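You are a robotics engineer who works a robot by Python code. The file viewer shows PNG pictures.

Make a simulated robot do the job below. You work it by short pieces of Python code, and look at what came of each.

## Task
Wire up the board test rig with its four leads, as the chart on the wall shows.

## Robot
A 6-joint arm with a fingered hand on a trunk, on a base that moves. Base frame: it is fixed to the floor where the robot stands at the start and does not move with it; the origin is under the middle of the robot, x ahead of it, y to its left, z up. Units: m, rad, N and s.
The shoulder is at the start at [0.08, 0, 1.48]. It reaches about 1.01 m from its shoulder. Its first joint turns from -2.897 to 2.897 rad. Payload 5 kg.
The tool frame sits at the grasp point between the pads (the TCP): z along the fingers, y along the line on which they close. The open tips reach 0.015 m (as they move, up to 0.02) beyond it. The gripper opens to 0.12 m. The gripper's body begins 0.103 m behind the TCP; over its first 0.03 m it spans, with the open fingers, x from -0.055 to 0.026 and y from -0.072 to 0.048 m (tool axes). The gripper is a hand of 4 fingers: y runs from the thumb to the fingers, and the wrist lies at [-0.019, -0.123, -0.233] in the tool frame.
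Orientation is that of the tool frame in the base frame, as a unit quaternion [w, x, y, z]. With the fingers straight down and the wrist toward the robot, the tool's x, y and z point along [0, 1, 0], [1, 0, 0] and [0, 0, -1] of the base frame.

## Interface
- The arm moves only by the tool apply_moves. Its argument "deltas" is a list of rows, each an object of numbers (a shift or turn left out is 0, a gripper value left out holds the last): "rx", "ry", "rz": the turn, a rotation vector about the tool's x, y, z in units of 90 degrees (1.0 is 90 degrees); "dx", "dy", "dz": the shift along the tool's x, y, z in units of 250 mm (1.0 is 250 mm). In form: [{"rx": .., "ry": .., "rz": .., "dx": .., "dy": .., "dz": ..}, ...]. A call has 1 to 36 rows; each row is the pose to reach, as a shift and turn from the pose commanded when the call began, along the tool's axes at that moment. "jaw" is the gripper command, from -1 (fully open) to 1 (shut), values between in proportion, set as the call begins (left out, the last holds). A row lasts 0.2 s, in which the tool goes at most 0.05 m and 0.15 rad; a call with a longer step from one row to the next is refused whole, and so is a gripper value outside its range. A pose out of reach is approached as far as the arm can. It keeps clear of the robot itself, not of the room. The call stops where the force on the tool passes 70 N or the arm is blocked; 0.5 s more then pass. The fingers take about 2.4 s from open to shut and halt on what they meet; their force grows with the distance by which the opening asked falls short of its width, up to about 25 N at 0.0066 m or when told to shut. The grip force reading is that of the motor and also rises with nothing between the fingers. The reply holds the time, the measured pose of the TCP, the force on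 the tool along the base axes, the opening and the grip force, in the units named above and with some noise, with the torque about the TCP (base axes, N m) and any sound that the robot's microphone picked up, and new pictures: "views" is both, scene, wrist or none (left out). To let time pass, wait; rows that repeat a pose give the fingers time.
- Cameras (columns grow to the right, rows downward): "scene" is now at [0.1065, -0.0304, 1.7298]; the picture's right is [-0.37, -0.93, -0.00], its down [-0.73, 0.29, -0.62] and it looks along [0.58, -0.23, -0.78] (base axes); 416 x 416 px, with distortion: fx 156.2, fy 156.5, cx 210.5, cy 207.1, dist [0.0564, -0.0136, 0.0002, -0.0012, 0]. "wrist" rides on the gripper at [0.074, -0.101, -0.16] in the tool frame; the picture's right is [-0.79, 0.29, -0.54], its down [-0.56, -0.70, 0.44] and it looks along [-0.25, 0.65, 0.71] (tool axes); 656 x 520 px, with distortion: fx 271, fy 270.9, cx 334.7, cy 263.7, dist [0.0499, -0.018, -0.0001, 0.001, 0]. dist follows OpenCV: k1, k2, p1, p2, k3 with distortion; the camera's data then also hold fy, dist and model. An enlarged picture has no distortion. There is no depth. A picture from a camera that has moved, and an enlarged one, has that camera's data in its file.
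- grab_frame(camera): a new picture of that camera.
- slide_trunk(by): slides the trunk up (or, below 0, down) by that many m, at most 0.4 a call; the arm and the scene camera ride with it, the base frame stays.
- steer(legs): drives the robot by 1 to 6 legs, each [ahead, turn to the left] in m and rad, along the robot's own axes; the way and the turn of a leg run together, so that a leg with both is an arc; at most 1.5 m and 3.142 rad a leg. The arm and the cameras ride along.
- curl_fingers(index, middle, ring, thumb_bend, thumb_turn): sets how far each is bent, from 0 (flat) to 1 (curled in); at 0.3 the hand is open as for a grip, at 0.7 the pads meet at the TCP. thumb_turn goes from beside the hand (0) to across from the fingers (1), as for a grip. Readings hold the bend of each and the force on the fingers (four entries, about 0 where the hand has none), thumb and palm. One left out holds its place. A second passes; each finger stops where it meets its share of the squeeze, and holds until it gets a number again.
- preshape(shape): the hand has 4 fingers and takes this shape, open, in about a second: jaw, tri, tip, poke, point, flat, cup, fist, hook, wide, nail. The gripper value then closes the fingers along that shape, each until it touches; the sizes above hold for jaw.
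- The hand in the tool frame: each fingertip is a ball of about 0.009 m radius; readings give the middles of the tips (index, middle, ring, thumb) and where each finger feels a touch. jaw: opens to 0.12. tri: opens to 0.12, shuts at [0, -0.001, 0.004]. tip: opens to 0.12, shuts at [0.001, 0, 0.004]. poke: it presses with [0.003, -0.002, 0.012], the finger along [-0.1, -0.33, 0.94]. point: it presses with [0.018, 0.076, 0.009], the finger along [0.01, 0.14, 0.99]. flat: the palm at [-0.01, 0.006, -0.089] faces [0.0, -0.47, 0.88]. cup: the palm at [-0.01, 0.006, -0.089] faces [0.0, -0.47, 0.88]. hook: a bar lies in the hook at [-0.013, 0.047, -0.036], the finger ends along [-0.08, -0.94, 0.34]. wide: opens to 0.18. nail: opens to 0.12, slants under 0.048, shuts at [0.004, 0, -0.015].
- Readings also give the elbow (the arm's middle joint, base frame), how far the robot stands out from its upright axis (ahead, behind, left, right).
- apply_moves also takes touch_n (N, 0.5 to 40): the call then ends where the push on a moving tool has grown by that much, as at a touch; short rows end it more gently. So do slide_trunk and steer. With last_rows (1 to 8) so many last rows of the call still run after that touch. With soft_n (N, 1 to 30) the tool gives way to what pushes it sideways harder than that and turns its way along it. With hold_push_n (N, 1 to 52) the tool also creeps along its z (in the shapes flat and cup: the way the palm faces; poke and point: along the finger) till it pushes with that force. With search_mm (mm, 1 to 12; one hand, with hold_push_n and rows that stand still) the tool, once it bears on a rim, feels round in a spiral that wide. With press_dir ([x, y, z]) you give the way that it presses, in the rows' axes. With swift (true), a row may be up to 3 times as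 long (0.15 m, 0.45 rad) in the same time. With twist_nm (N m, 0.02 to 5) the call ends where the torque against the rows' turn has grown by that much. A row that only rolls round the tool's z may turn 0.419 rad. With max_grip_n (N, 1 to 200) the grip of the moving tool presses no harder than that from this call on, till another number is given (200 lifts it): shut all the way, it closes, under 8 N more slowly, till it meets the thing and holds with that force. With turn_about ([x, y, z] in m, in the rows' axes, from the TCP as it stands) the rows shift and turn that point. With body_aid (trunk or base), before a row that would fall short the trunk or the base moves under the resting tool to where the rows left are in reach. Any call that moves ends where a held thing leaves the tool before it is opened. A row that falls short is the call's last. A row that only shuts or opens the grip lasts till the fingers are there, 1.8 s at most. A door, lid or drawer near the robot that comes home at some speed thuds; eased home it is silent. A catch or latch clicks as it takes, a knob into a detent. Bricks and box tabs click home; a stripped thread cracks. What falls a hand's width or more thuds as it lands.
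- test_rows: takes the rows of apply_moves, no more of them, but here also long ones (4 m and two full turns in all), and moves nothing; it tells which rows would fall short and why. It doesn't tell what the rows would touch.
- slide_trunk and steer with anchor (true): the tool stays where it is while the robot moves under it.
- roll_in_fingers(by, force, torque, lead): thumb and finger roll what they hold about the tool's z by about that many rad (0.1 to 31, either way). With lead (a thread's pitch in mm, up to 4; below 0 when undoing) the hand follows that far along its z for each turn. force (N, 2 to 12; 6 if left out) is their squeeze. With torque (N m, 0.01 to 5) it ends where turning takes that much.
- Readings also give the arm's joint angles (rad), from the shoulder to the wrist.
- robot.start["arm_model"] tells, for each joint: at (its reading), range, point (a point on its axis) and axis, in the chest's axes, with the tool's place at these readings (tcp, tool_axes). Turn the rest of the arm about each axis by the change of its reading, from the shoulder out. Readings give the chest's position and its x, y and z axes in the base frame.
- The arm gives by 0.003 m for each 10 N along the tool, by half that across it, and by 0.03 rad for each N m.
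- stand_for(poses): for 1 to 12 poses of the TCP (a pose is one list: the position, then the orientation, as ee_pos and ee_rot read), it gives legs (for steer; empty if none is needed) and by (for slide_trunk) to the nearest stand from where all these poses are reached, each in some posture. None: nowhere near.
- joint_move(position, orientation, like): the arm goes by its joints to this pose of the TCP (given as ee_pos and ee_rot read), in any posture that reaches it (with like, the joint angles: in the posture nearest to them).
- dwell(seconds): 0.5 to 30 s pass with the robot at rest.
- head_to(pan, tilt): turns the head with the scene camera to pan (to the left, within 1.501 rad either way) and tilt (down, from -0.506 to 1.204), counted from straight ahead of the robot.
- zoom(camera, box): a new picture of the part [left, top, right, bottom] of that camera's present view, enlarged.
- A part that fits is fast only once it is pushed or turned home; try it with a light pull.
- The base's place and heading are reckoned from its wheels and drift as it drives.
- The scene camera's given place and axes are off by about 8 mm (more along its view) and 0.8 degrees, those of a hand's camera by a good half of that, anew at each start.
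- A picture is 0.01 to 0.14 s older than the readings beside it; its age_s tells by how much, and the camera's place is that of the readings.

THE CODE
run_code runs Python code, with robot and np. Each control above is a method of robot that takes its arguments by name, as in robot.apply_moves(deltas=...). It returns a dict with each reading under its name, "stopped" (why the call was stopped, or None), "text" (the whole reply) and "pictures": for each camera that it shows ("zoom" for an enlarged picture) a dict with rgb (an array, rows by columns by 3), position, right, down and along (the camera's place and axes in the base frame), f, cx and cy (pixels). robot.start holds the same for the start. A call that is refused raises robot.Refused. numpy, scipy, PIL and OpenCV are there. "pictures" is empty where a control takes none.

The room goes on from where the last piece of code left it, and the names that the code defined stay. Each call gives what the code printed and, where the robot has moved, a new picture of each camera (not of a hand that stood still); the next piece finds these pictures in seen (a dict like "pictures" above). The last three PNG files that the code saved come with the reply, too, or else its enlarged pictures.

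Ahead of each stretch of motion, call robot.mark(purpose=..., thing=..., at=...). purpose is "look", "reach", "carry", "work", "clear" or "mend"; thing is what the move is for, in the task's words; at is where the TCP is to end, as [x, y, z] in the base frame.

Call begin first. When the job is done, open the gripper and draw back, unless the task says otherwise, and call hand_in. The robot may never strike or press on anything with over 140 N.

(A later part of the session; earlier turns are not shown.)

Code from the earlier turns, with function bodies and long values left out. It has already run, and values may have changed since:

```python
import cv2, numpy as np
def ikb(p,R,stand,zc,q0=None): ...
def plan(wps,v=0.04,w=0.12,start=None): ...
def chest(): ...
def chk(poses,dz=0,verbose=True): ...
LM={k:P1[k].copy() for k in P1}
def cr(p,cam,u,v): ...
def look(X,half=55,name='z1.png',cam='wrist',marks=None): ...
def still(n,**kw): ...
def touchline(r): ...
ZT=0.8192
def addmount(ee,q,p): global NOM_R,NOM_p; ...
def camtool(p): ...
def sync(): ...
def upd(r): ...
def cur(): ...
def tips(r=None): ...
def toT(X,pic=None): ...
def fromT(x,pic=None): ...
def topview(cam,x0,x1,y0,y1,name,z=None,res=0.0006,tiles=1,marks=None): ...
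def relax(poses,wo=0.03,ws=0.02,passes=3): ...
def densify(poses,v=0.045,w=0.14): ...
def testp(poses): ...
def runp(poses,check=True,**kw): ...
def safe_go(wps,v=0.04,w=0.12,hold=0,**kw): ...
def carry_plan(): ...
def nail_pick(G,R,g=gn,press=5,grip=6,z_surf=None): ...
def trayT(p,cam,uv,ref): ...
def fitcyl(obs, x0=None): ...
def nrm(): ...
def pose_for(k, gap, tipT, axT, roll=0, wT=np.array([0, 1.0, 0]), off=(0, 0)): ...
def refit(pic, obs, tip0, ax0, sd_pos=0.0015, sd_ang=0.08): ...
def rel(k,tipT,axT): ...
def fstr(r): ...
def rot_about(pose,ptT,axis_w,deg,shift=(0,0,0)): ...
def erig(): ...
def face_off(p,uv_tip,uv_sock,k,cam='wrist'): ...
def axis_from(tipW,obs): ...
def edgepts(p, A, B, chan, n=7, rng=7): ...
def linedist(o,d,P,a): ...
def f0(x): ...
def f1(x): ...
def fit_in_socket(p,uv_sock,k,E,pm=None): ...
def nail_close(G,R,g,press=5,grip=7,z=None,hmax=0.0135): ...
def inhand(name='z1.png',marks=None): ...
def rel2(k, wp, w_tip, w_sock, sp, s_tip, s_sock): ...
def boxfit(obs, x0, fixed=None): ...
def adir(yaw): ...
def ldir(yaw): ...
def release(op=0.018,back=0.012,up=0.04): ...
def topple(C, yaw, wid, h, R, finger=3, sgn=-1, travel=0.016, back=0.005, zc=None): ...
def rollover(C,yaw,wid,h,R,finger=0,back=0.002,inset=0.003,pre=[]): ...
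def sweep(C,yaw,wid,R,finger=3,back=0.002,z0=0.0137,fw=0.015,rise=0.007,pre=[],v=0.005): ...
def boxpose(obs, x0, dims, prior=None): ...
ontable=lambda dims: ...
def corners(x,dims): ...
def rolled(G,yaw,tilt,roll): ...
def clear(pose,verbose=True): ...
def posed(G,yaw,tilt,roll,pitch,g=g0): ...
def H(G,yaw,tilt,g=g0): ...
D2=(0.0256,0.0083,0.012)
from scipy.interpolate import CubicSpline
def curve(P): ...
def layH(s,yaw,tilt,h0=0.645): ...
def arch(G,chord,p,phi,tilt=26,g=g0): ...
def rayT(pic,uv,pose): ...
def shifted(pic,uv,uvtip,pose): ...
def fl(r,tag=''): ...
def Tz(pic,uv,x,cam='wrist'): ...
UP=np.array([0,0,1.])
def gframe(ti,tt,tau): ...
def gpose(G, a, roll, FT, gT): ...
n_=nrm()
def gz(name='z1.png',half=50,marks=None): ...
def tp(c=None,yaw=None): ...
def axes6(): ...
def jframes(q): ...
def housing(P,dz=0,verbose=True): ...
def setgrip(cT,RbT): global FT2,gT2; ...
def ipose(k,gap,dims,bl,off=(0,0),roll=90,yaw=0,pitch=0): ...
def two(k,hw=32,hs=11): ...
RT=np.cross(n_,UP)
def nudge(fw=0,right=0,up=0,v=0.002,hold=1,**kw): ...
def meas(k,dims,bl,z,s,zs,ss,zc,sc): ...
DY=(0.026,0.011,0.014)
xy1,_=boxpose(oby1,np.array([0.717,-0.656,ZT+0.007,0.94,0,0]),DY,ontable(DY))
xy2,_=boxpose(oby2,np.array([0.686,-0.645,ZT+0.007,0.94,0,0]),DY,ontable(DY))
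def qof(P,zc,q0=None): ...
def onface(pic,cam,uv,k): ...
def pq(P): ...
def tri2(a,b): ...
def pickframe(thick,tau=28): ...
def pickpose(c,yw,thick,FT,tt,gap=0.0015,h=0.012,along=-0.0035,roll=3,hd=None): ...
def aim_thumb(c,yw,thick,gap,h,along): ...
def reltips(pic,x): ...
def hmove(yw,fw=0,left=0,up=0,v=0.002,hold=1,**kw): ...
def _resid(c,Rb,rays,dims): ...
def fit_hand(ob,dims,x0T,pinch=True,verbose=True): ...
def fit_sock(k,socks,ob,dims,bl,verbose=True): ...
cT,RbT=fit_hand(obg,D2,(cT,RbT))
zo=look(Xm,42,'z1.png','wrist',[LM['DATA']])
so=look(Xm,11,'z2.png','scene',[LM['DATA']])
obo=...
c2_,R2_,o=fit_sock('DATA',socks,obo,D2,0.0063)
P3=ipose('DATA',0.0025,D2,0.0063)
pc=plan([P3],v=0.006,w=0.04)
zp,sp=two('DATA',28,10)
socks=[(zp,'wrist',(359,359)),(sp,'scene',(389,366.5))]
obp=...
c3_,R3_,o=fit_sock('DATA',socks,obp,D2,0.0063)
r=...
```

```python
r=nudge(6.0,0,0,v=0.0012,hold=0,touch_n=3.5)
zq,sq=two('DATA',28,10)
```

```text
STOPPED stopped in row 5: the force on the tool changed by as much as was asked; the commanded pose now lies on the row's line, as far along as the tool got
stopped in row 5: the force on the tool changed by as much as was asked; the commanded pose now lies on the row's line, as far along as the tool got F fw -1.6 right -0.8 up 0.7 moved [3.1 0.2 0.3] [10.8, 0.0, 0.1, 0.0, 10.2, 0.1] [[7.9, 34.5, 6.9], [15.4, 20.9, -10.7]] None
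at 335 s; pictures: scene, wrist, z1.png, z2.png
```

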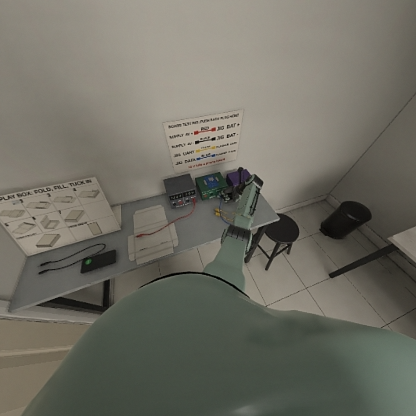

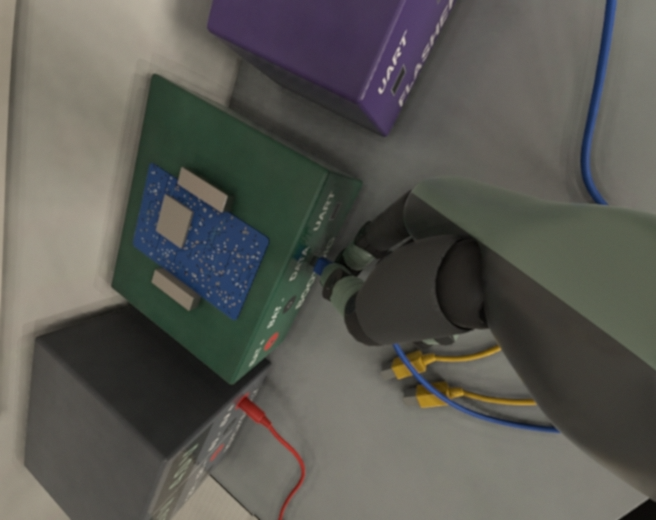

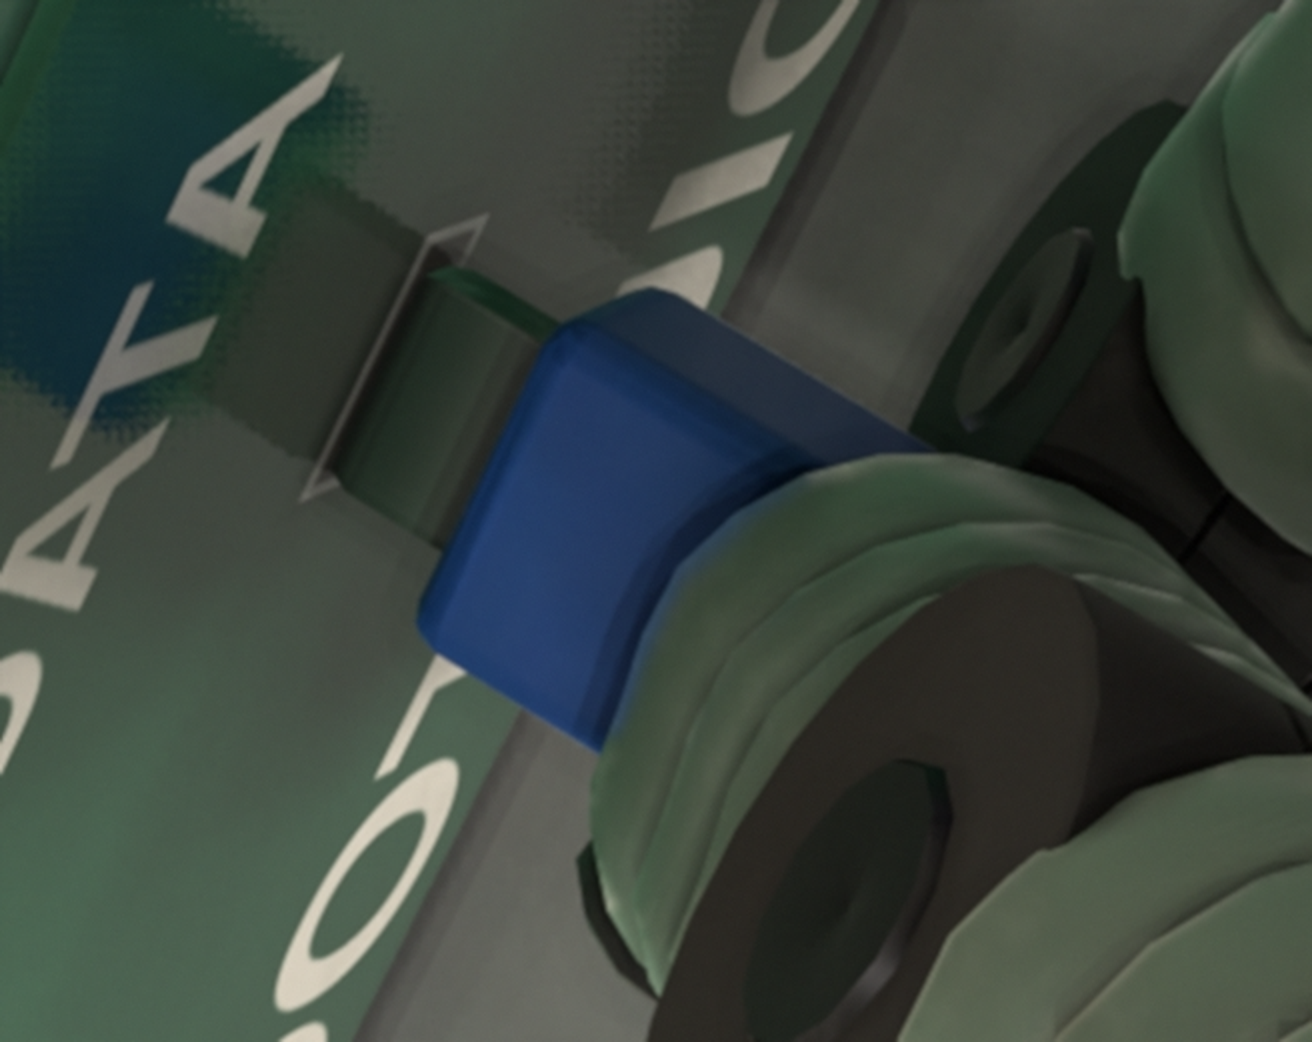

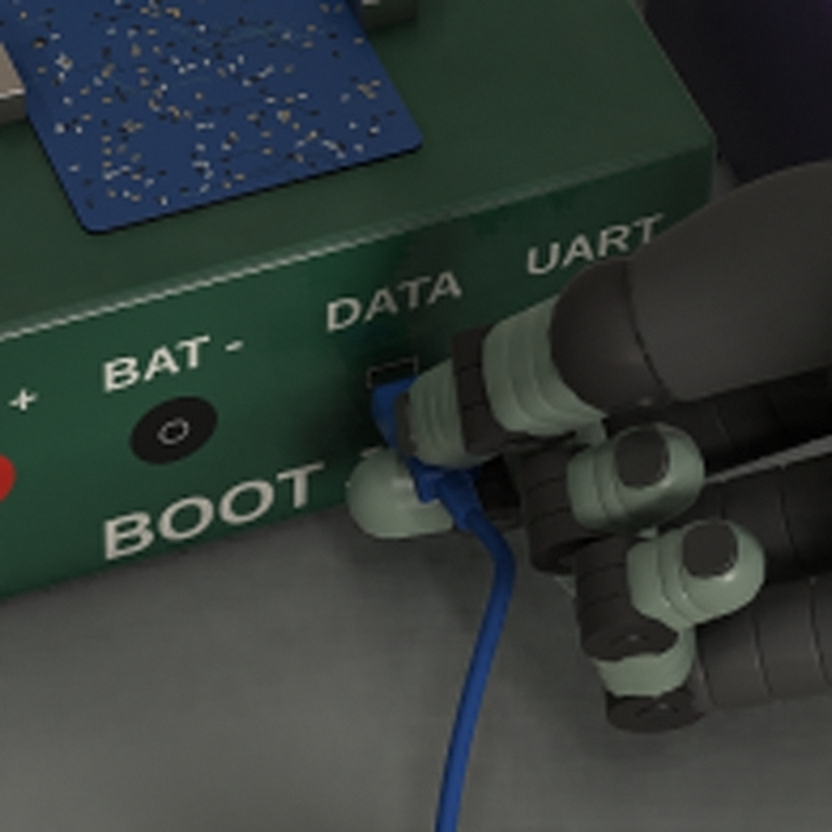

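```python
r=nudge(8.0,0,0,v=0.002,hold=0,touch_n=9)
print([l for l in r['text'].split('\n') if 'sound' in l or 'click' in l], r.get('touch'))
zq,sq=two('DATA',28,10)
```

```text
STOPPED stopped in row 6: the force on the tool changed by as much as was asked; the commanded pose now lies on the row's line, as far along as the tool got
stopped in row 6: the force on the tool changed by as much as was asked; the commanded pose now lies on the row's line, as far along as the tool got F fw -3.5 right 0.8 up -0.7 moved [3.3 0.8 0.2] [11.6, 0.0, 0.1, 0.0, 10.9, 0.1] [[7.9, 34.5, 6.9], [15.4, 20.9, -10.7]] None
[] [[0.0106, 0.0353, -0.0057], None, None, [0.013, 0.0282, -0.0086]]
at 337 s; pictures: scene, wrist, z1.png, z2.png
```

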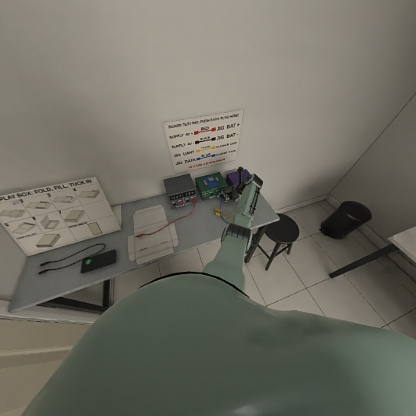

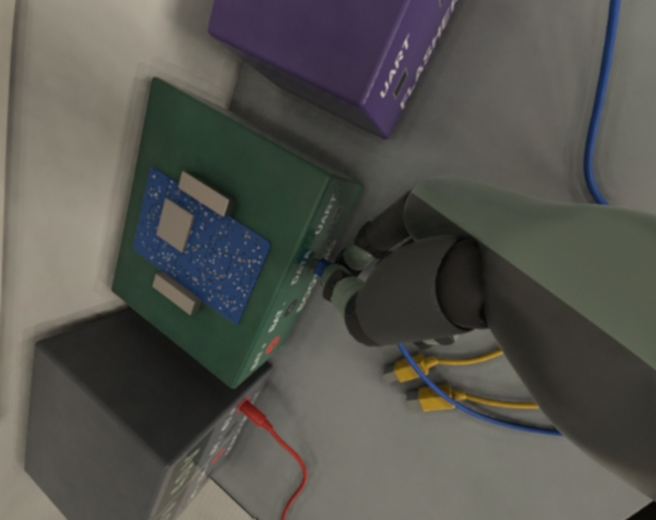

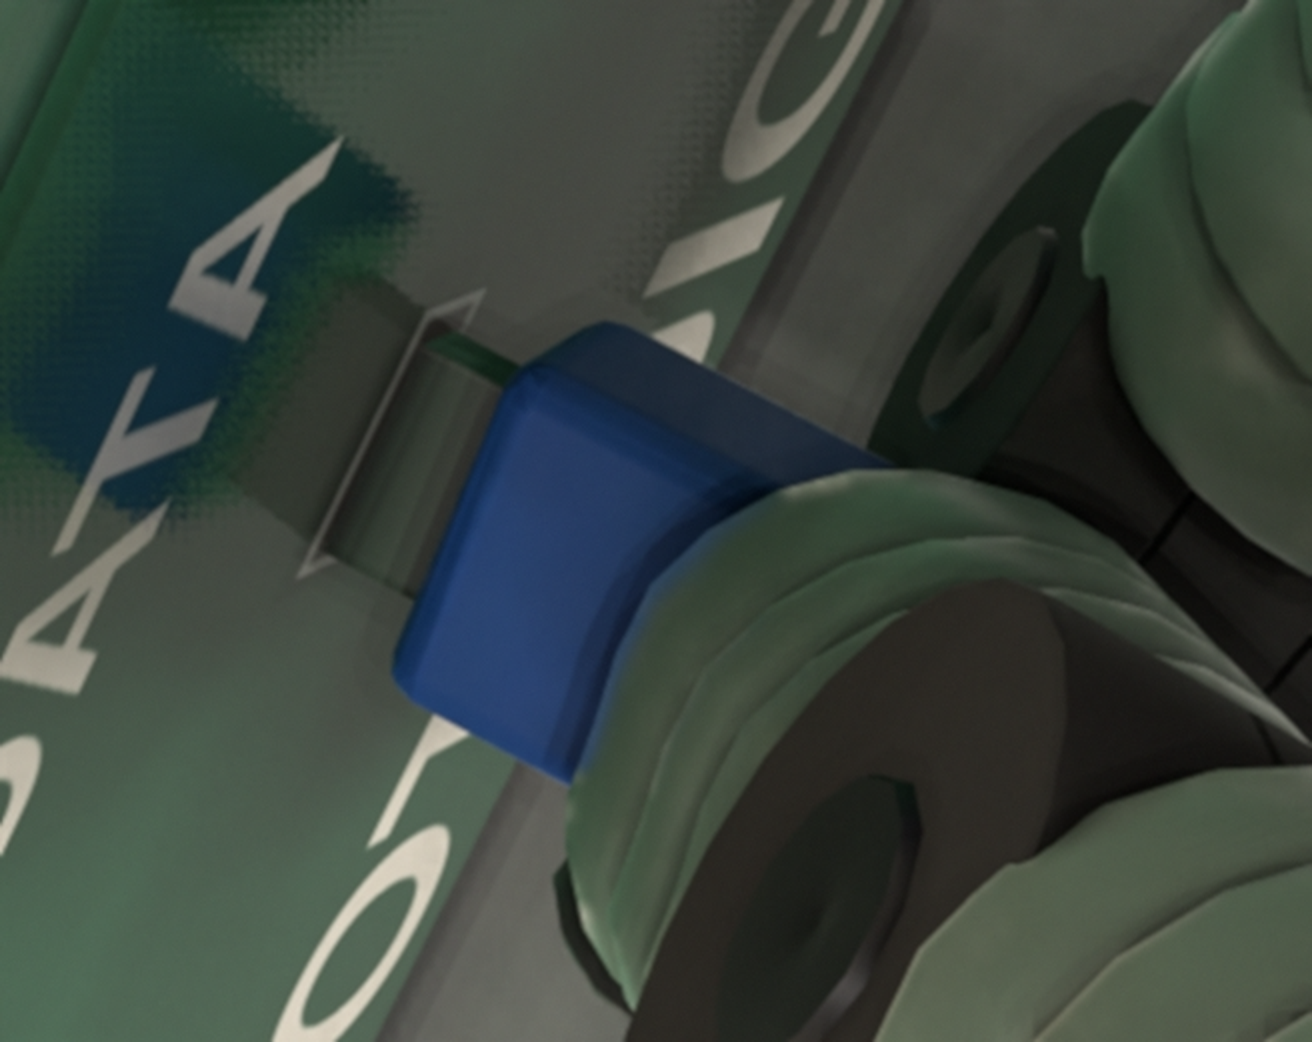

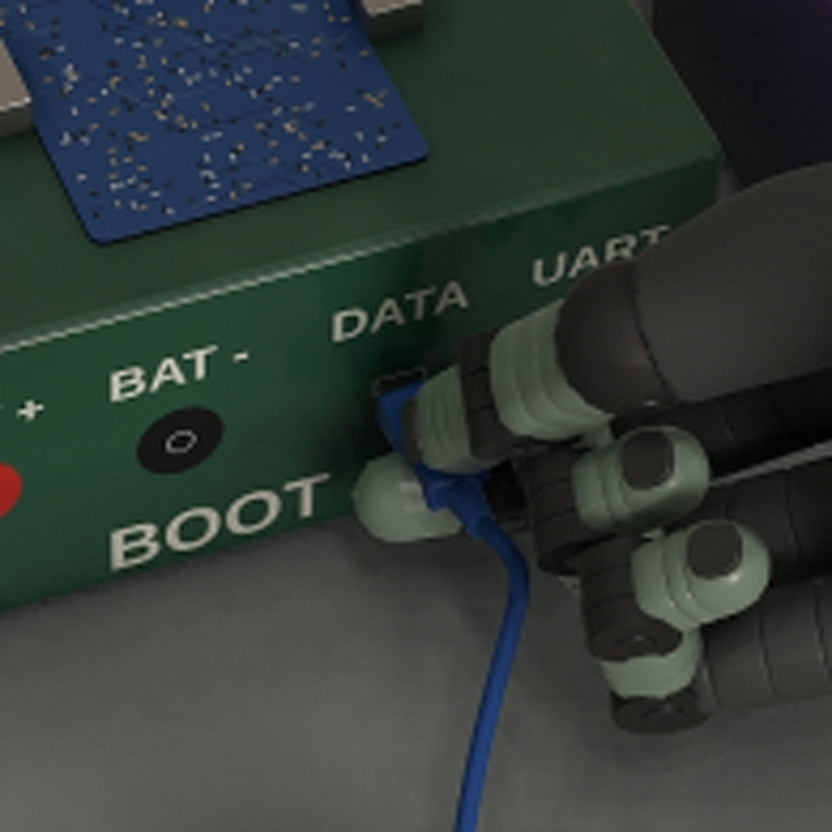

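```python
r=nudge(2.0,-2.2,0,v=0.0015,hold=0)
r=nudge(7.0,-0.6,0,v=0.002,hold=0,touch_n=12)
print([l for l in r['text'].split('\n') if 'sound' in l or 'click' in l], r.get('touch'))
zq,sq=two('DATA',28,10)
```

```text
None F fw -7.7 right 2.1 up -0.4 moved [-0.2  0.4 -0.5] [12.5, 0.0, 0.0, 0.0, 10.3, 0.1] [[7.9, 34.5, 6.9], [15.7, 21.6, -10.9]] None
None F fw -12.4 right 3.9 up -0.2 moved [ 4.8  1.  -0.2] [13.4, 0.0, 0.1, 0.1, 11.9, 0.0] [[6.5, 33.4, 6.4], [14.9, 21.9, -11.7]] None
[] [[0.0089, 0.0355, -0.0057], None, None, [0.0113, 0.0275, -0.0076]]
at 339 s; pictures: scene, wrist, z1.png, z2.png
```

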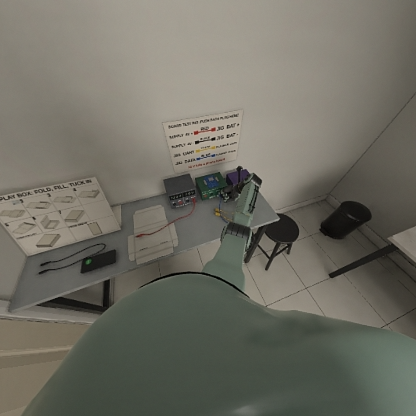

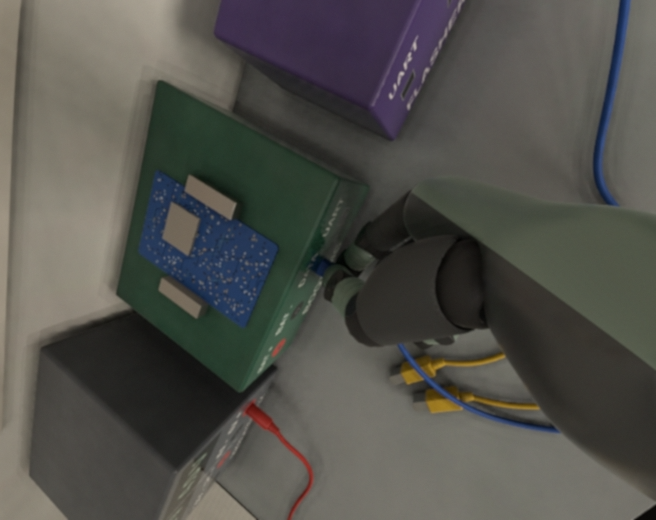

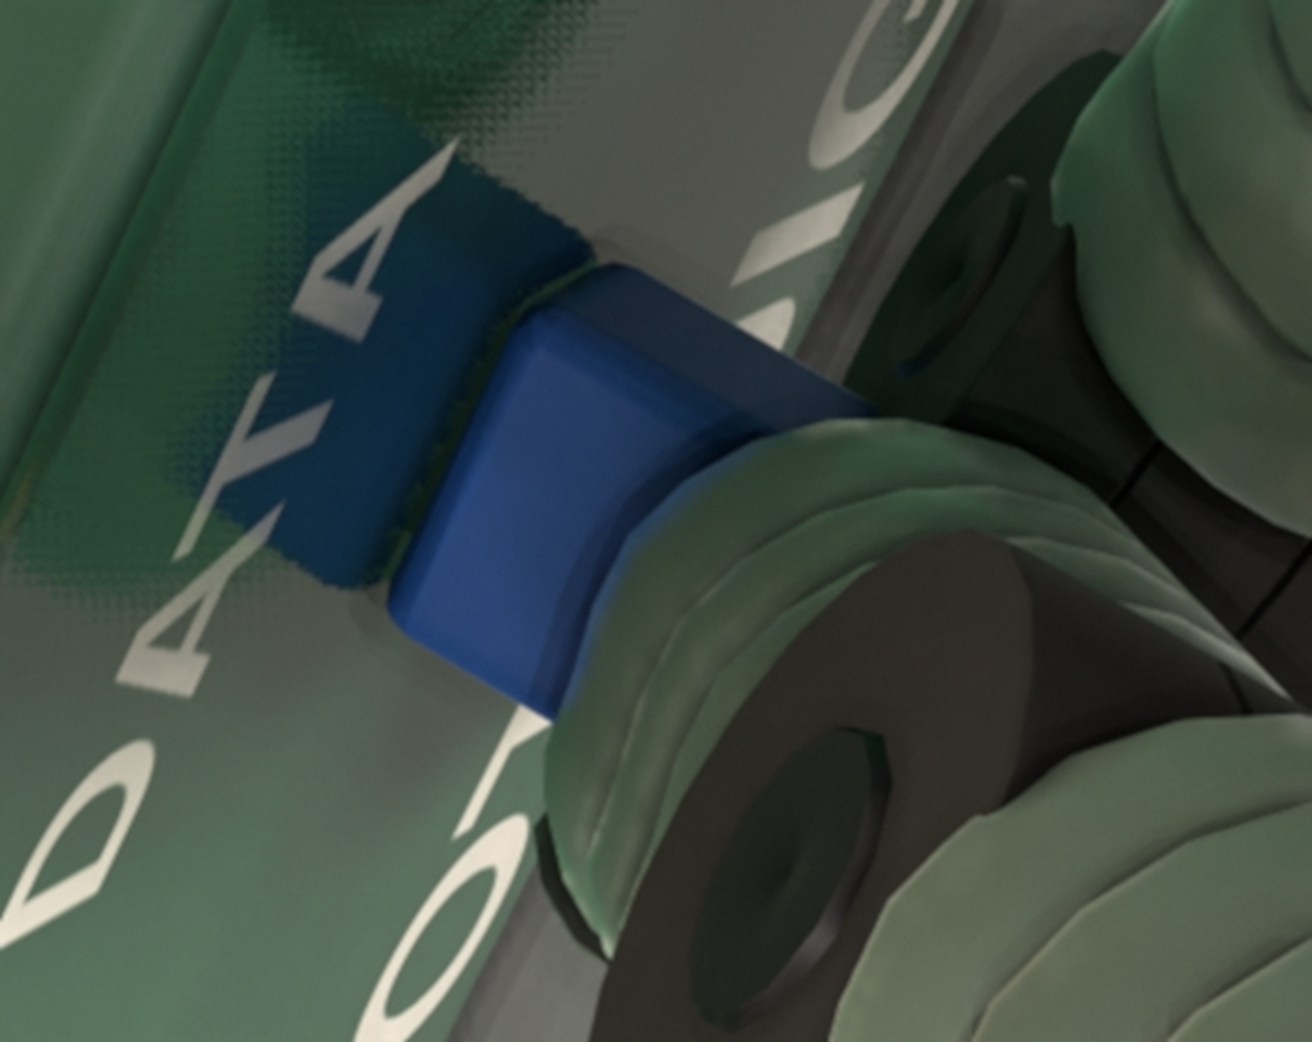

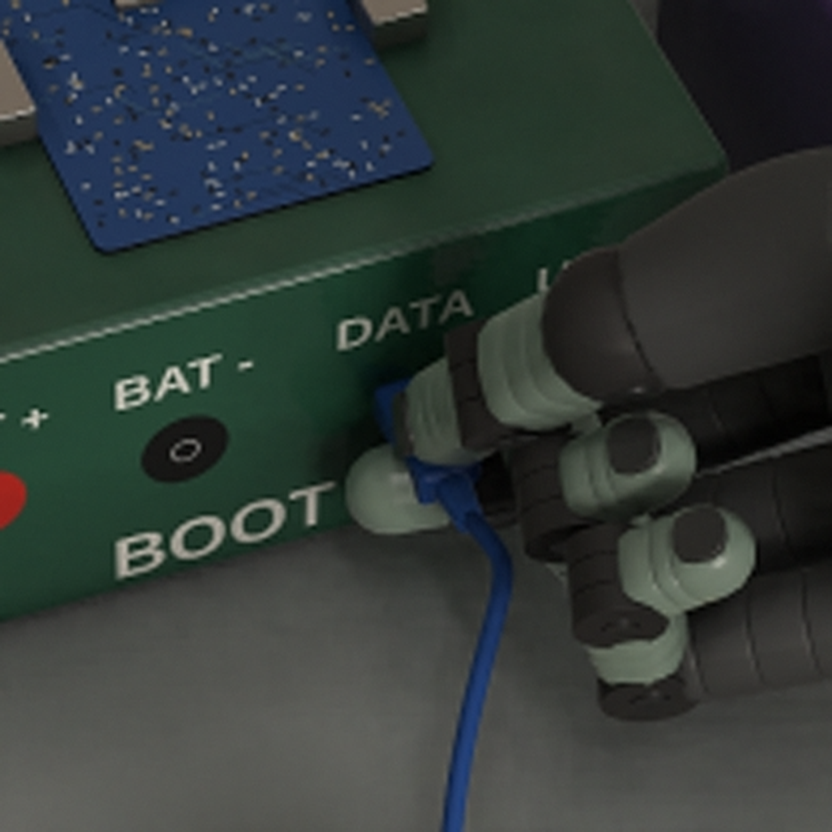

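```python
def pulltest(first,right=1.5,up=0):
    r=nudge(-first,right,up,v=0.003,hold=1)
    for i in range(4):
        F=np.array(r['contact_force'])@n_
        if F>1.8: break
        r=nudge(-min(3,max(1.0,(2.6-F)*0.6)),0,0,v=0.003,hold=1)
    return r
r=pulltest(7.5,2.0)
zq,sq=two('DATA',28,10)
```

```text
None F fw -0.1 right 2.8 up 0.1 moved [-2.5 -0.9  1.3] [11.4, 0.0, 0.0, 0.0, 10.1, 0.0] [[8.4, 33.8, 7.8], [16.4, 20.6, -11.8]] None
None F fw 2.8 right 0.4 up 0.2 moved [-1.1 -0.6  1.3] [10.8, 0.0, 0.0, 0.0, 9.4, 0.0] [[9.4, 34.7, 7.0], [17.4, 21.7, -12.2]] None
at 341 s; pictures: scene, wrist, z1.png, z2.png
```

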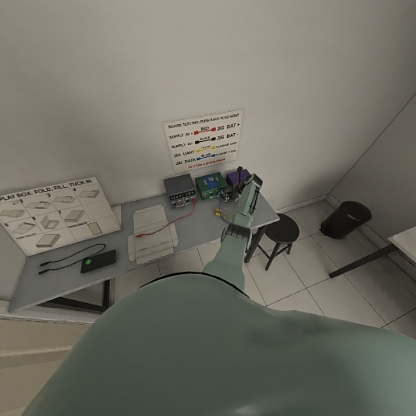

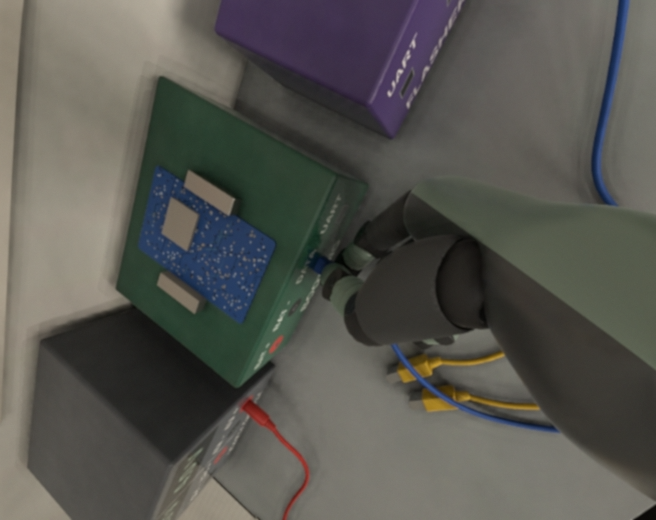

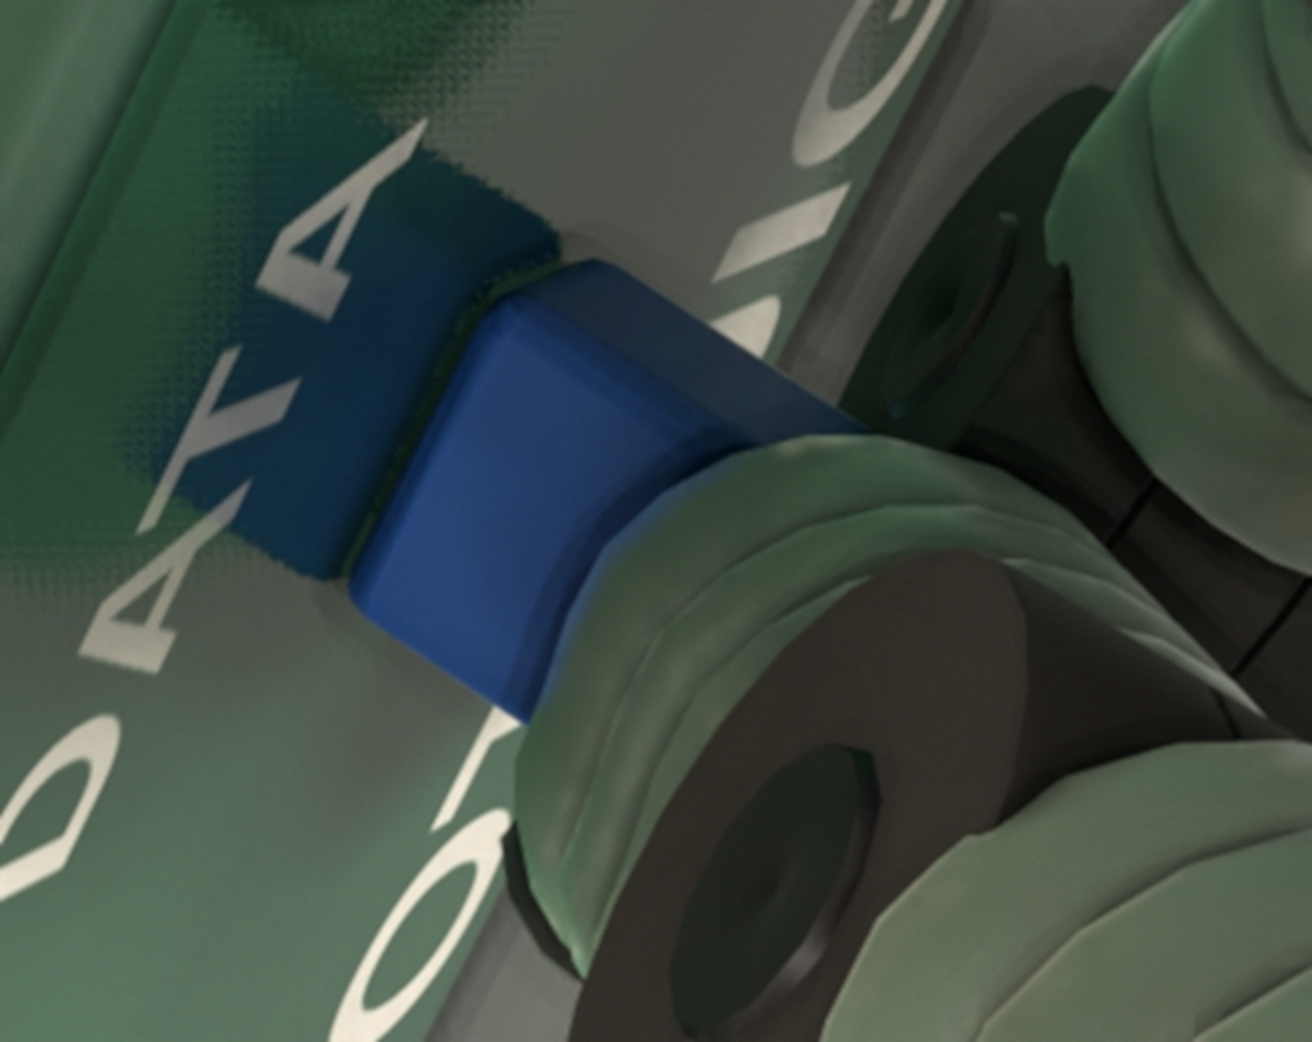

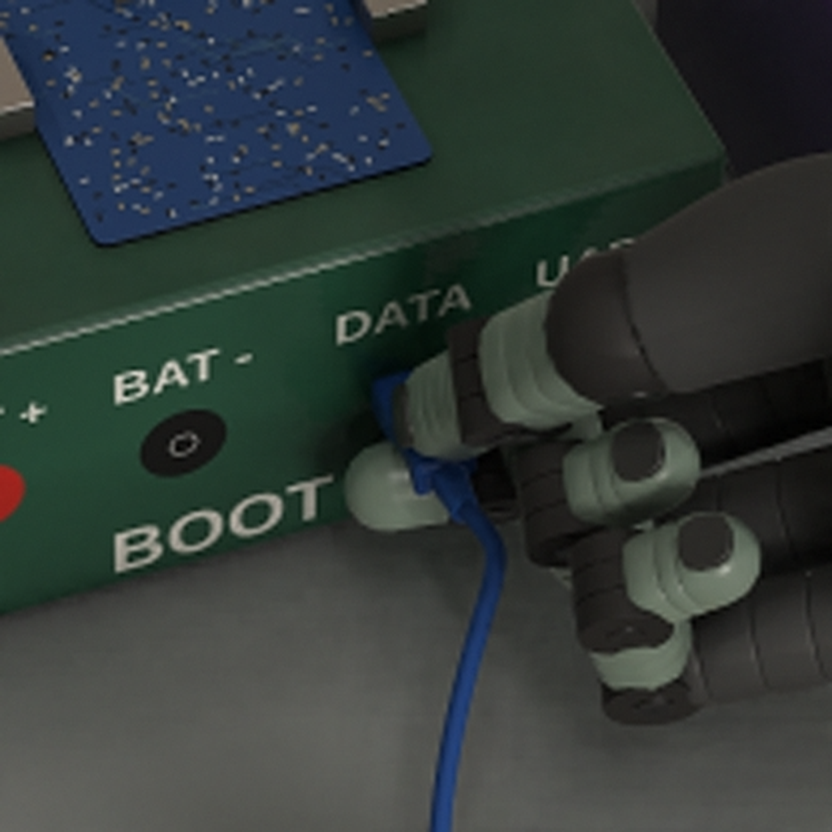

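```python
p,R=cur()
robot.mark(purpose='clear',thing='blue small plug in JIG DATA',at=list(map(float,p+RT*0.04-n_*0.012+UP*0.03)))
r=robot.curl_fingers(index=0.465,thumb_bend=0.795); fl(r,'open'); print(r['contact_force'],r.get('touch'))
p,R=cur()
pc=plan([(p+RT*0.025-n_*0.004-UP*0.001,R),(p+RT*0.045-n_*0.012+UP*0.006,R),(p+RT*0.055-n_*0.02+UP*0.045,R)],v=0.015); chk(pc)
r=runp(pc); fl(r,'out'); print(r['contact_force'],r.get('touch'))
topview('scene',0.48,0.90,-1.0,-0.40,'a_top.png')
sy=look(np.array([0.715,-0.665,ZT+0.01]),13,'z1.png','scene')
wy=look(np.array([0.71,-0.665,ZT+0.01]),70,'z2.png','wrist')
```

```text
open fingers [0.46, 0.93, 0.95, 0.79, 0.99] 0.0233 [[7.8, 46.8, 5.0], [-12.3, -4.1, -56.1], [-33.0, -8.3, -65.5], [10.9, 8.6, -3.4]] [0.0, 0.0, 0.0, 0.0, 0.0, 0.0] 0.1
[-0.4, 0.1, 0.0] None
n 8 worst 0.0 min [ 0.74  0.78  0.69  0.63 -1.6   0.89] max [ 0.82  0.85  0.82  0.64 -1.48  0.97] end [ 0.82  0.85  0.82  0.64 -1.6   0.95]
out fingers [0.46, 0.93, 0.95, 0.79, 0.99] 0.0224 [[7.8, 44.4, 5.2], [-12.3, -4.1, -56.1], [-33.0, -8.3, -65.5], [10.9, 8.6, -3.4]] [0.0, 0.0, 0.0, 0.1, 0.0, 0.1] 0.0
[0.0, -0.2, 0.0] None
at 344 s; pictures: scene, wrist, a_top.png, z1.png, z2.png
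```

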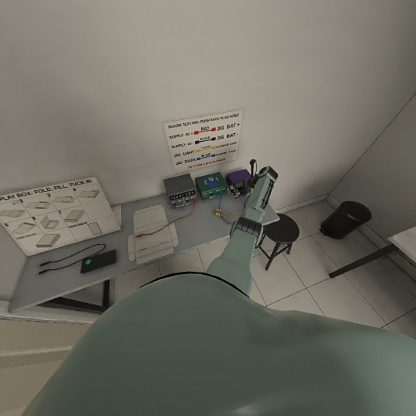

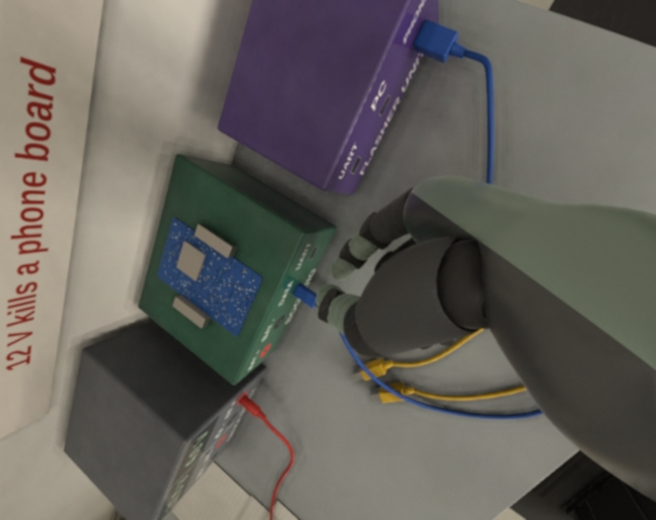

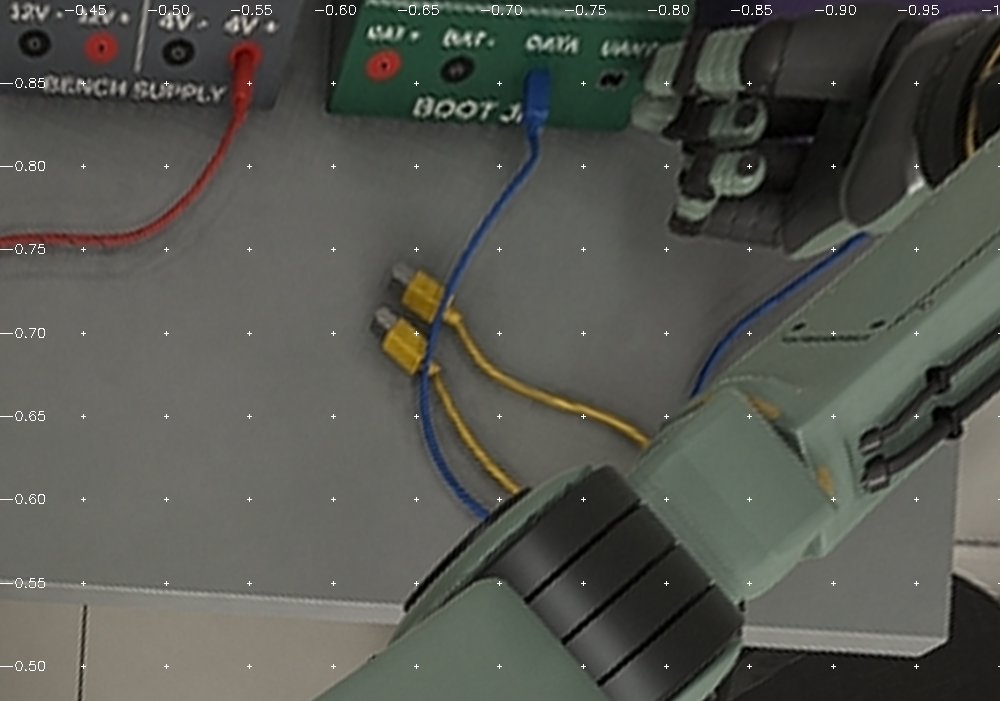

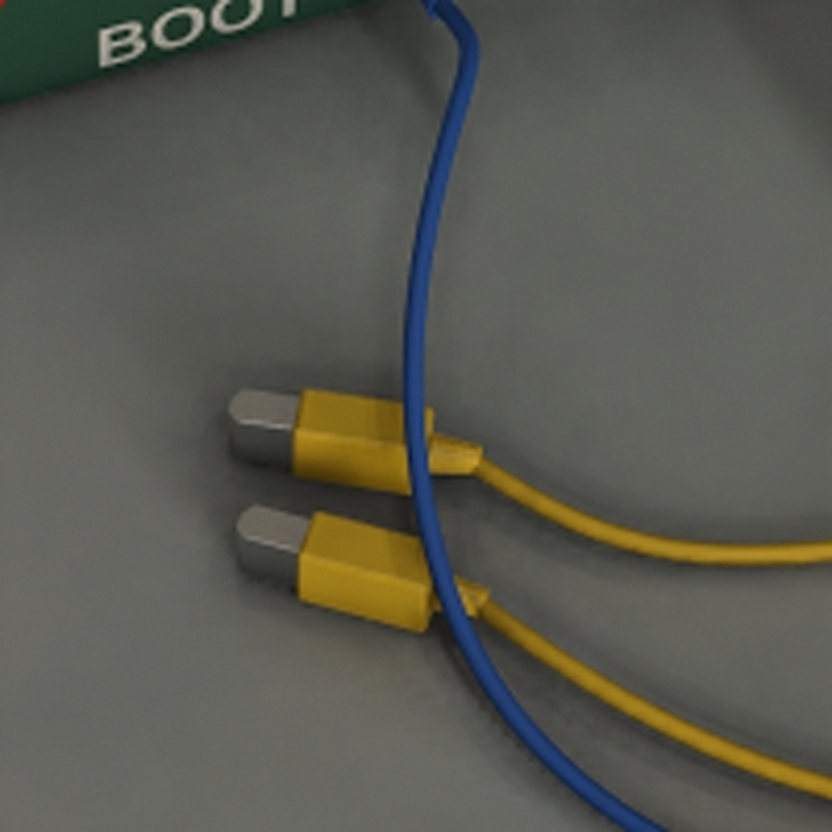

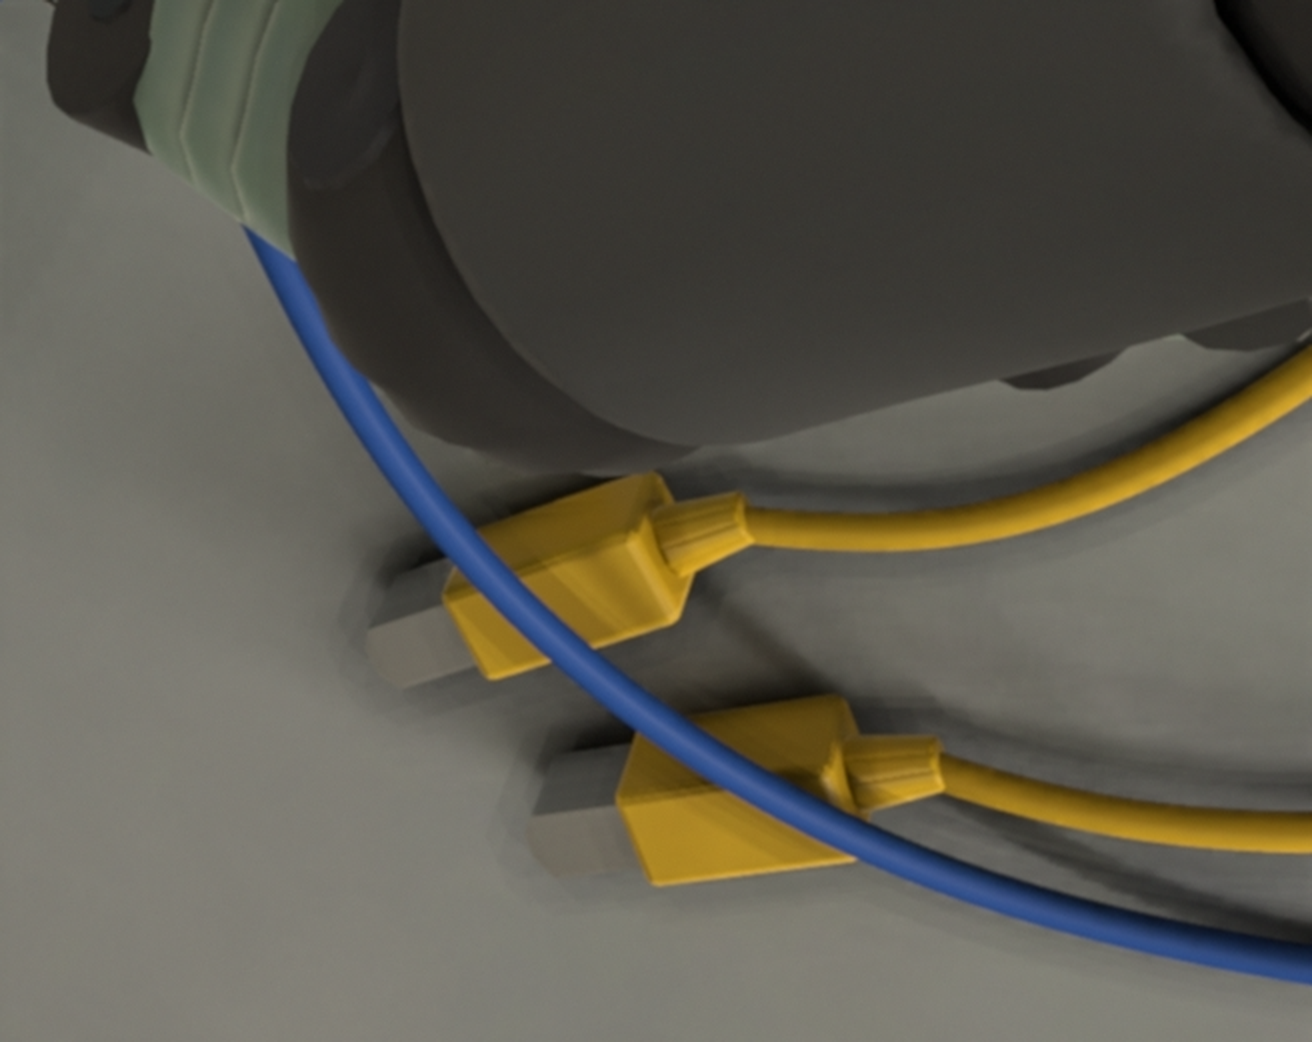

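```python
def curve3(pa,ca,A,pb,cb,B):
    B=np.array(B,float); cs=CubicSpline(np.arange(len(B)),B); rb=[cr(pb,cb,*u) for u in cs(np.linspace(0,len(B)-1,300))]
    out=[]
    for u in A:
        ra=cr(pa,ca,*u); best=min((tri2(ra,b) for b in rb),key=lambda t:t[1][0]); out.append(best[0]); print(u,best[0][:2].round(4),'h %.1f'%((best[0][2]-ZT)*1e3),'e %.1f'%(best[1][0]*1e3))
    return np.array(out)
BC=curve3(wy,'wrist',[(300,305),(450,530),(560,642),(700,755),(860,842),(1100,925),(1300,965)],sy,'scene',[(452,130),(422,270),(414,380),(418,470),(435,550),(465,630),(520,720),(640,822)])
print('y1 cord'); YC1=curve3(wy,'wrist',[(760,523),(900,532),(1050,508),(1200,440),(1300,372)],sy,'scene',[(482,462),(540,500),(620,540),(720,554),(830,552)])
print('y2 cord'); YC2=curve3(wy,'wrist',[(950,768),(1100,812),(1300,832)],sy,'scene',[(488,602),(560,650),(660,712),(750,755),(830,787)])
oby1=[(sy,'scene',(304,388),(1,-1,1)),(sy,'scene',(293,428),(1,1,1)),(sy,'scene',(292,473),(1,1,-1)),(sy,'scene',(434,408),(-1,-1,1)),
 (wy,'wrist',(441,600),(1,-1,1)),(wy,'wrist',(489,683),(1,1,1)),(wy,'wrist',(682,620),(-1,1,1)),(wy,'wrist',(634,534),(-1,-1,1)),(wy,'wrist',(655,470),(-1,-1,-1))]
xy1,_=boxpose(oby1,xy1,DY,ontable(DY))
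oby2=[(sy,'scene',(315,510),(1,-1,1)),(sy,'scene',(299,555),(1,1,1)),(sy,'scene',(298,599),(1,1,-1)),(sy,'scene',(426,633),(-1,1,-1)),
 (wy,'wrist',(613,798),(1,-1,1)),(wy,'wrist',(653,888),(1,1,1)),(wy,'wrist',(828,772),(-1,-1,1)),(wy,'wrist',(843,692),(-1,-1,-1))]
xy2,_=boxpose(oby2,xy2,DY,ontable(DY))
```

```text
(300, 305) [ 0.753  -0.6882] h 44.9 e 1.4
(450, 530) [ 0.7303 -0.6733] h 43.9 e 0.0
(560, 642) [ 0.7151 -0.664 ] h 36.9 e 0.1
(700, 755) [ 0.6962 -0.6553] h 28.2 e 0.0
(860, 842) [ 0.6763 -0.6507] h 19.5 e 0.0
(1100, 925) [ 0.6492 -0.6515] h 9.7 e 0.0
(1300, 965) [ 0.6298 -0.6579] h 5.7 e 0.1
y1 cord
(760, 523) [ 0.7006 -0.672 ] h 9.0 e 0.3
(900, 532) [ 0.6877 -0.6792] h 7.6 e 0.0
(1050, 508) [ 0.6756 -0.6897] h 4.8 e 0.0
(1200, 440) [ 0.6666 -0.705 ] h 3.2 e 0.0
(1300, 372) [ 0.6621 -0.7171] h 2.2 e 0.0
y2 cord
(950, 768) [ 0.6703 -0.6584] h 9.4 e 0.4
(1100, 812) [ 0.6561 -0.6644] h 10.9 e 0.0
(1300, 832) [ 0.6388 -0.6744] h 9.5 e 0.0
centre [ 0.7152 -0.6528] z-ZT 8.6 yaw,pitch,roll [55.8 -1.5 -2.5] rms 0.84
centre [ 0.6867 -0.6411] z-ZT 8.5 yaw,pitch,roll [49.  -2.5 -2.7] rms 0.87
at 344 s; pictures: none, as the robot has not moved
```

```python
FTb2,gTb2=FT2.copy(),gT2.copy()
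a_=np.array([0.855,0.094,0.51]); d_=np.array([-0.321,0.868,0.379]); d_-=a_*(a_@d_)/(a_@a_); a_/=np.linalg.norm(a_); d_/=np.linalg.norm(d_)
FTb1=np.c_[a_,d_,np.cross(a_,d_)]; gTb1=np.array([0.0119,0.0205,0.005])
FT,ttT=pickframe(0.011)
def ins(k,F,g): return gpose(LM[k]-n_*0.006,n_,90,F,g)
yawn=np.degrees(np.arctan2(n_[1],n_[0]))
PS={'y1':(gpose([0.70,-0.72,ZT+0.012],adir(72),3,FT,ttT),[1,-0.1,0,1.8,0.9,-0.8,-0.5]),
 'y2':(gpose([0.66,-0.70,ZT+0.012],adir(65),3,FT,ttT),[1,-0.1,0,1.8,0.9,-0.8,-0.5]),
 'FUa':(ins('FU',FTb1,gTb1),[0.9,0.7,0,1,0.5,-1.6,1.1]),'FUb':(ins('FU',FTb2,gTb2),[0.9,0.7,0,1,0.5,-1.6,1.1]),
 'UAa':(ins('UART',FTb1,gTb1),[0.9,0.7,0,1,0.5,-1.6,1.1]),'UAb':(ins('UART',FTb2,gTb2),[0.9,0.7,0,1,0.5,-1.6,1.1]),
 'blk':(H([0.762,0.215,ZT+0.011],90,27),[-0.8,0.5,0,1,0,-1.2,0]),'red':(H([0.735,-0.21,ZT+0.011],90,27),[-0.2,0.1,0,1.5,0,-1.2,0]),
 'B-':(H(LM['B-']-n_*0.03,yawn,27),[0.4,0.1,0,1.5,-0.3,-1.5,1.8]),'4-':(H(LM['4-']-n_*0.05,yawn,27),[0.1,0.0,0,1.5,-0.3,-1.5,1.8])}
st_,zc_=chest()
for fw in (0.0,0.06,0.10,0.14):
    s2=(st_[0]+fw*np.cos(st_[2]),st_[1]+fw*np.sin(st_[2]),st_[2])
    for zc in (1.27,1.35):
        print('fw',fw,'zc',zc)
        o=''
        for k,(P,q0) in PS.items():
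            q,e=ikb(P[0],P[1],s2,zc,np.array(q0,float)); o+=' %s[%.2f %.2f %.2f%s]'%(k,q[1],q[3],q[5],' X%.0f'%(e*1e3) if e>1e-4 else '')
        print(o)
```

```text
fw 0.0 zc 1.27
 y1[0.40 1.48 -1.30] y2[0.24 1.71 -1.28] FUa[1.20 0.21 -1.33 X10] FUb[1.20 0.21 -1.38 X18] UAa[0.86 0.91 -1.60] UAb[0.90 0.83 -1.62] blk[0.76 0.96 -0.96] red[0.22 1.86 -1.37] B-[0.46 1.57 -1.43] 4-[0.38 1.71 -1.63]
fw 0.0 zc 1.35
 y1[0.38 1.27 -1.16] y2[0.21 1.52 -1.13] FUa[1.10 0.21 -1.21 X30] FUb[1.10 0.21 -1.26 X38] UAa[0.87 0.65 -1.40] UAb[0.94 0.49 -1.39] blk[0.80 0.65 -0.70] red[0.16 1.69 -1.16] B-[0.42 1.41 -1.25] 4-[0.32 1.55 -1.46]
fw 0.06 zc 1.27
 y1[0.31 1.61 -1.40] y2[0.16 1.82 -1.38] FUa[0.96 0.71 -1.61] FUb[1.02 0.56 -1.60] UAa[0.72 1.18 -1.75] UAb[0.75 1.11 -1.77] blk[0.63 1.19 -1.08] red[0.08 2.04 -1.41] B-[0.33 1.78 -1.49] 4-[0.24 1.91 -1.68]
fw 0.06 zc 1.35
 y1[0.29 1.41 -1.27] y2[0.13 1.62 -1.23] FUa[1.08 0.21 -1.29 X3] FUb[1.08 0.21 -1.34 X11] UAa[0.69 0.99 -1.57] UAb[0.73 0.91 -1.59] blk[0.63 0.97 -0.86] red[0.02 1.87 -1.19] B-[0.27 1.62 -1.30] 4-[0.18 1.76 -1.51]
fw 0.1 zc 1.27
 y1[0.26 1.68 -1.47] y2[0.12 1.87 -1.44] FUa[0.86 0.91 -1.72] FUb[0.90 0.82 -1.73] UAa[0.65 1.31 -1.82] UAb[0.67 1.25 -1.85] blk[0.56 1.32 -1.15] red[-0.01 2.15 -1.42] B-[0.25 1.90 -1.52] 4-[0.16 2.04 -1.71]
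fw 0.1 zc 1.35
 y1[0.23 1.48 -1.34] y2[0.08 1.68 -1.30] FUa[0.87 0.65 -1.51] FUb[0.95 0.47 -1.50] UAa[0.61 1.14 -1.65] UAb[0.64 1.08 -1.68] blk[0.54 1.12 -0.93] red[-0.08 1.97 -1.19] B-[0.18 1.75 -1.32] 4-[0.08 1.88 -1.53]
fw 0.14 zc 1.27
 y1[0.22 1.74 -1.53] y2[0.08 1.92 -1.52] FUa[0.78 1.06 -1.80] FUb[0.82 0.98 -1.83] UAa[0.58 1.43 -1.89] UAb[0.61 1.37 -1.92] blk[0.50 1.42 -1.20] red[-0.10 2.25 -1.42] B-[0.17 2.02 -1.53] 4-[0.07 2.15 -1.73]
fw 0.14 zc 1.35
 y1[0.19 1.54 -1.41] y2[0.04 1.73 -1.38] FUa[0.77 0.85 -1.62] FUb[0.82 0.74 -1.64] UAa[0.54 1.27 -1.73] UAb[0.57 1.21 -1.76] blk[0.47 1.23 -1.00] red[-0.17 2.07 -1.18] B-[0.09 1.86 -1.32] 4-[-0.01 1.99 -1.54]
at 344 s; pictures: none, as the robot has not moved
```

```python
robot.mark(purpose='reach',thing='yellow lead, to draw it out from under the blue cord',at=[0.645,-0.70,0.83])
r=robot.steer(legs=[[0.125,0.0]],anchor=True); fl(r,'fw'); print(r['stopped'],r['ee_pos'],r['chest position'],r['robot x, y, heading'])
r=robot.curl_fingers(index=0.45,thumb_bend=0.90); fl(r,'tuck')
print(cur()[0],chest())
s1=look((LM['B+']+LM['DATA'])/2+np.array([-0.06,-0.01,-0.02]),19,'z1.png','scene',[LM[k] for k in ('B+','B-','DATA','UART')])
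w1_=look(LM['UART']+np.array([0,0.03,0]),60,'z2.png','wrist',[LM[k] for k in ('B+','B-','DATA','UART')])
topview('scene',0.48,0.90,-1.0,-0.40,'a_top.png')
```

```text
fw fingers [0.46, 0.93, 0.95, 0.79, 0.99] 0.0224 [[7.8, 44.4, 5.2], [-12.3, -4.1, -56.1], [-33.0, -8.3, -65.5], [10.9, 8.6, -3.4]] [0.1, 0.1, 0.1, 0.1, 0.1, 0.0] 0.0
None [0.7627, -0.7348, 0.9218] [0.2205, -0.3584, 1.352] [0.2182, -0.3591, -0.035]
tuck fingers [0.45, 0.93, 0.95, 0.94, 0.93] 0.0182 [[8.3, 45.8, 4.7], [-12.3, -4.1, -56.1], [-33.0, -8.3, -65.5], [14.1, 29.7, -23.5]] [0.0, 0.0, 0.0, 0.0, 0.1, 0.0] 0.0
[ 0.7623 -0.7337  0.9224] ((0.2207, -0.3584, -0.035), 1.352)
at 348 s; pictures: scene, wrist, z1.png, z2.png, a_top.png
```

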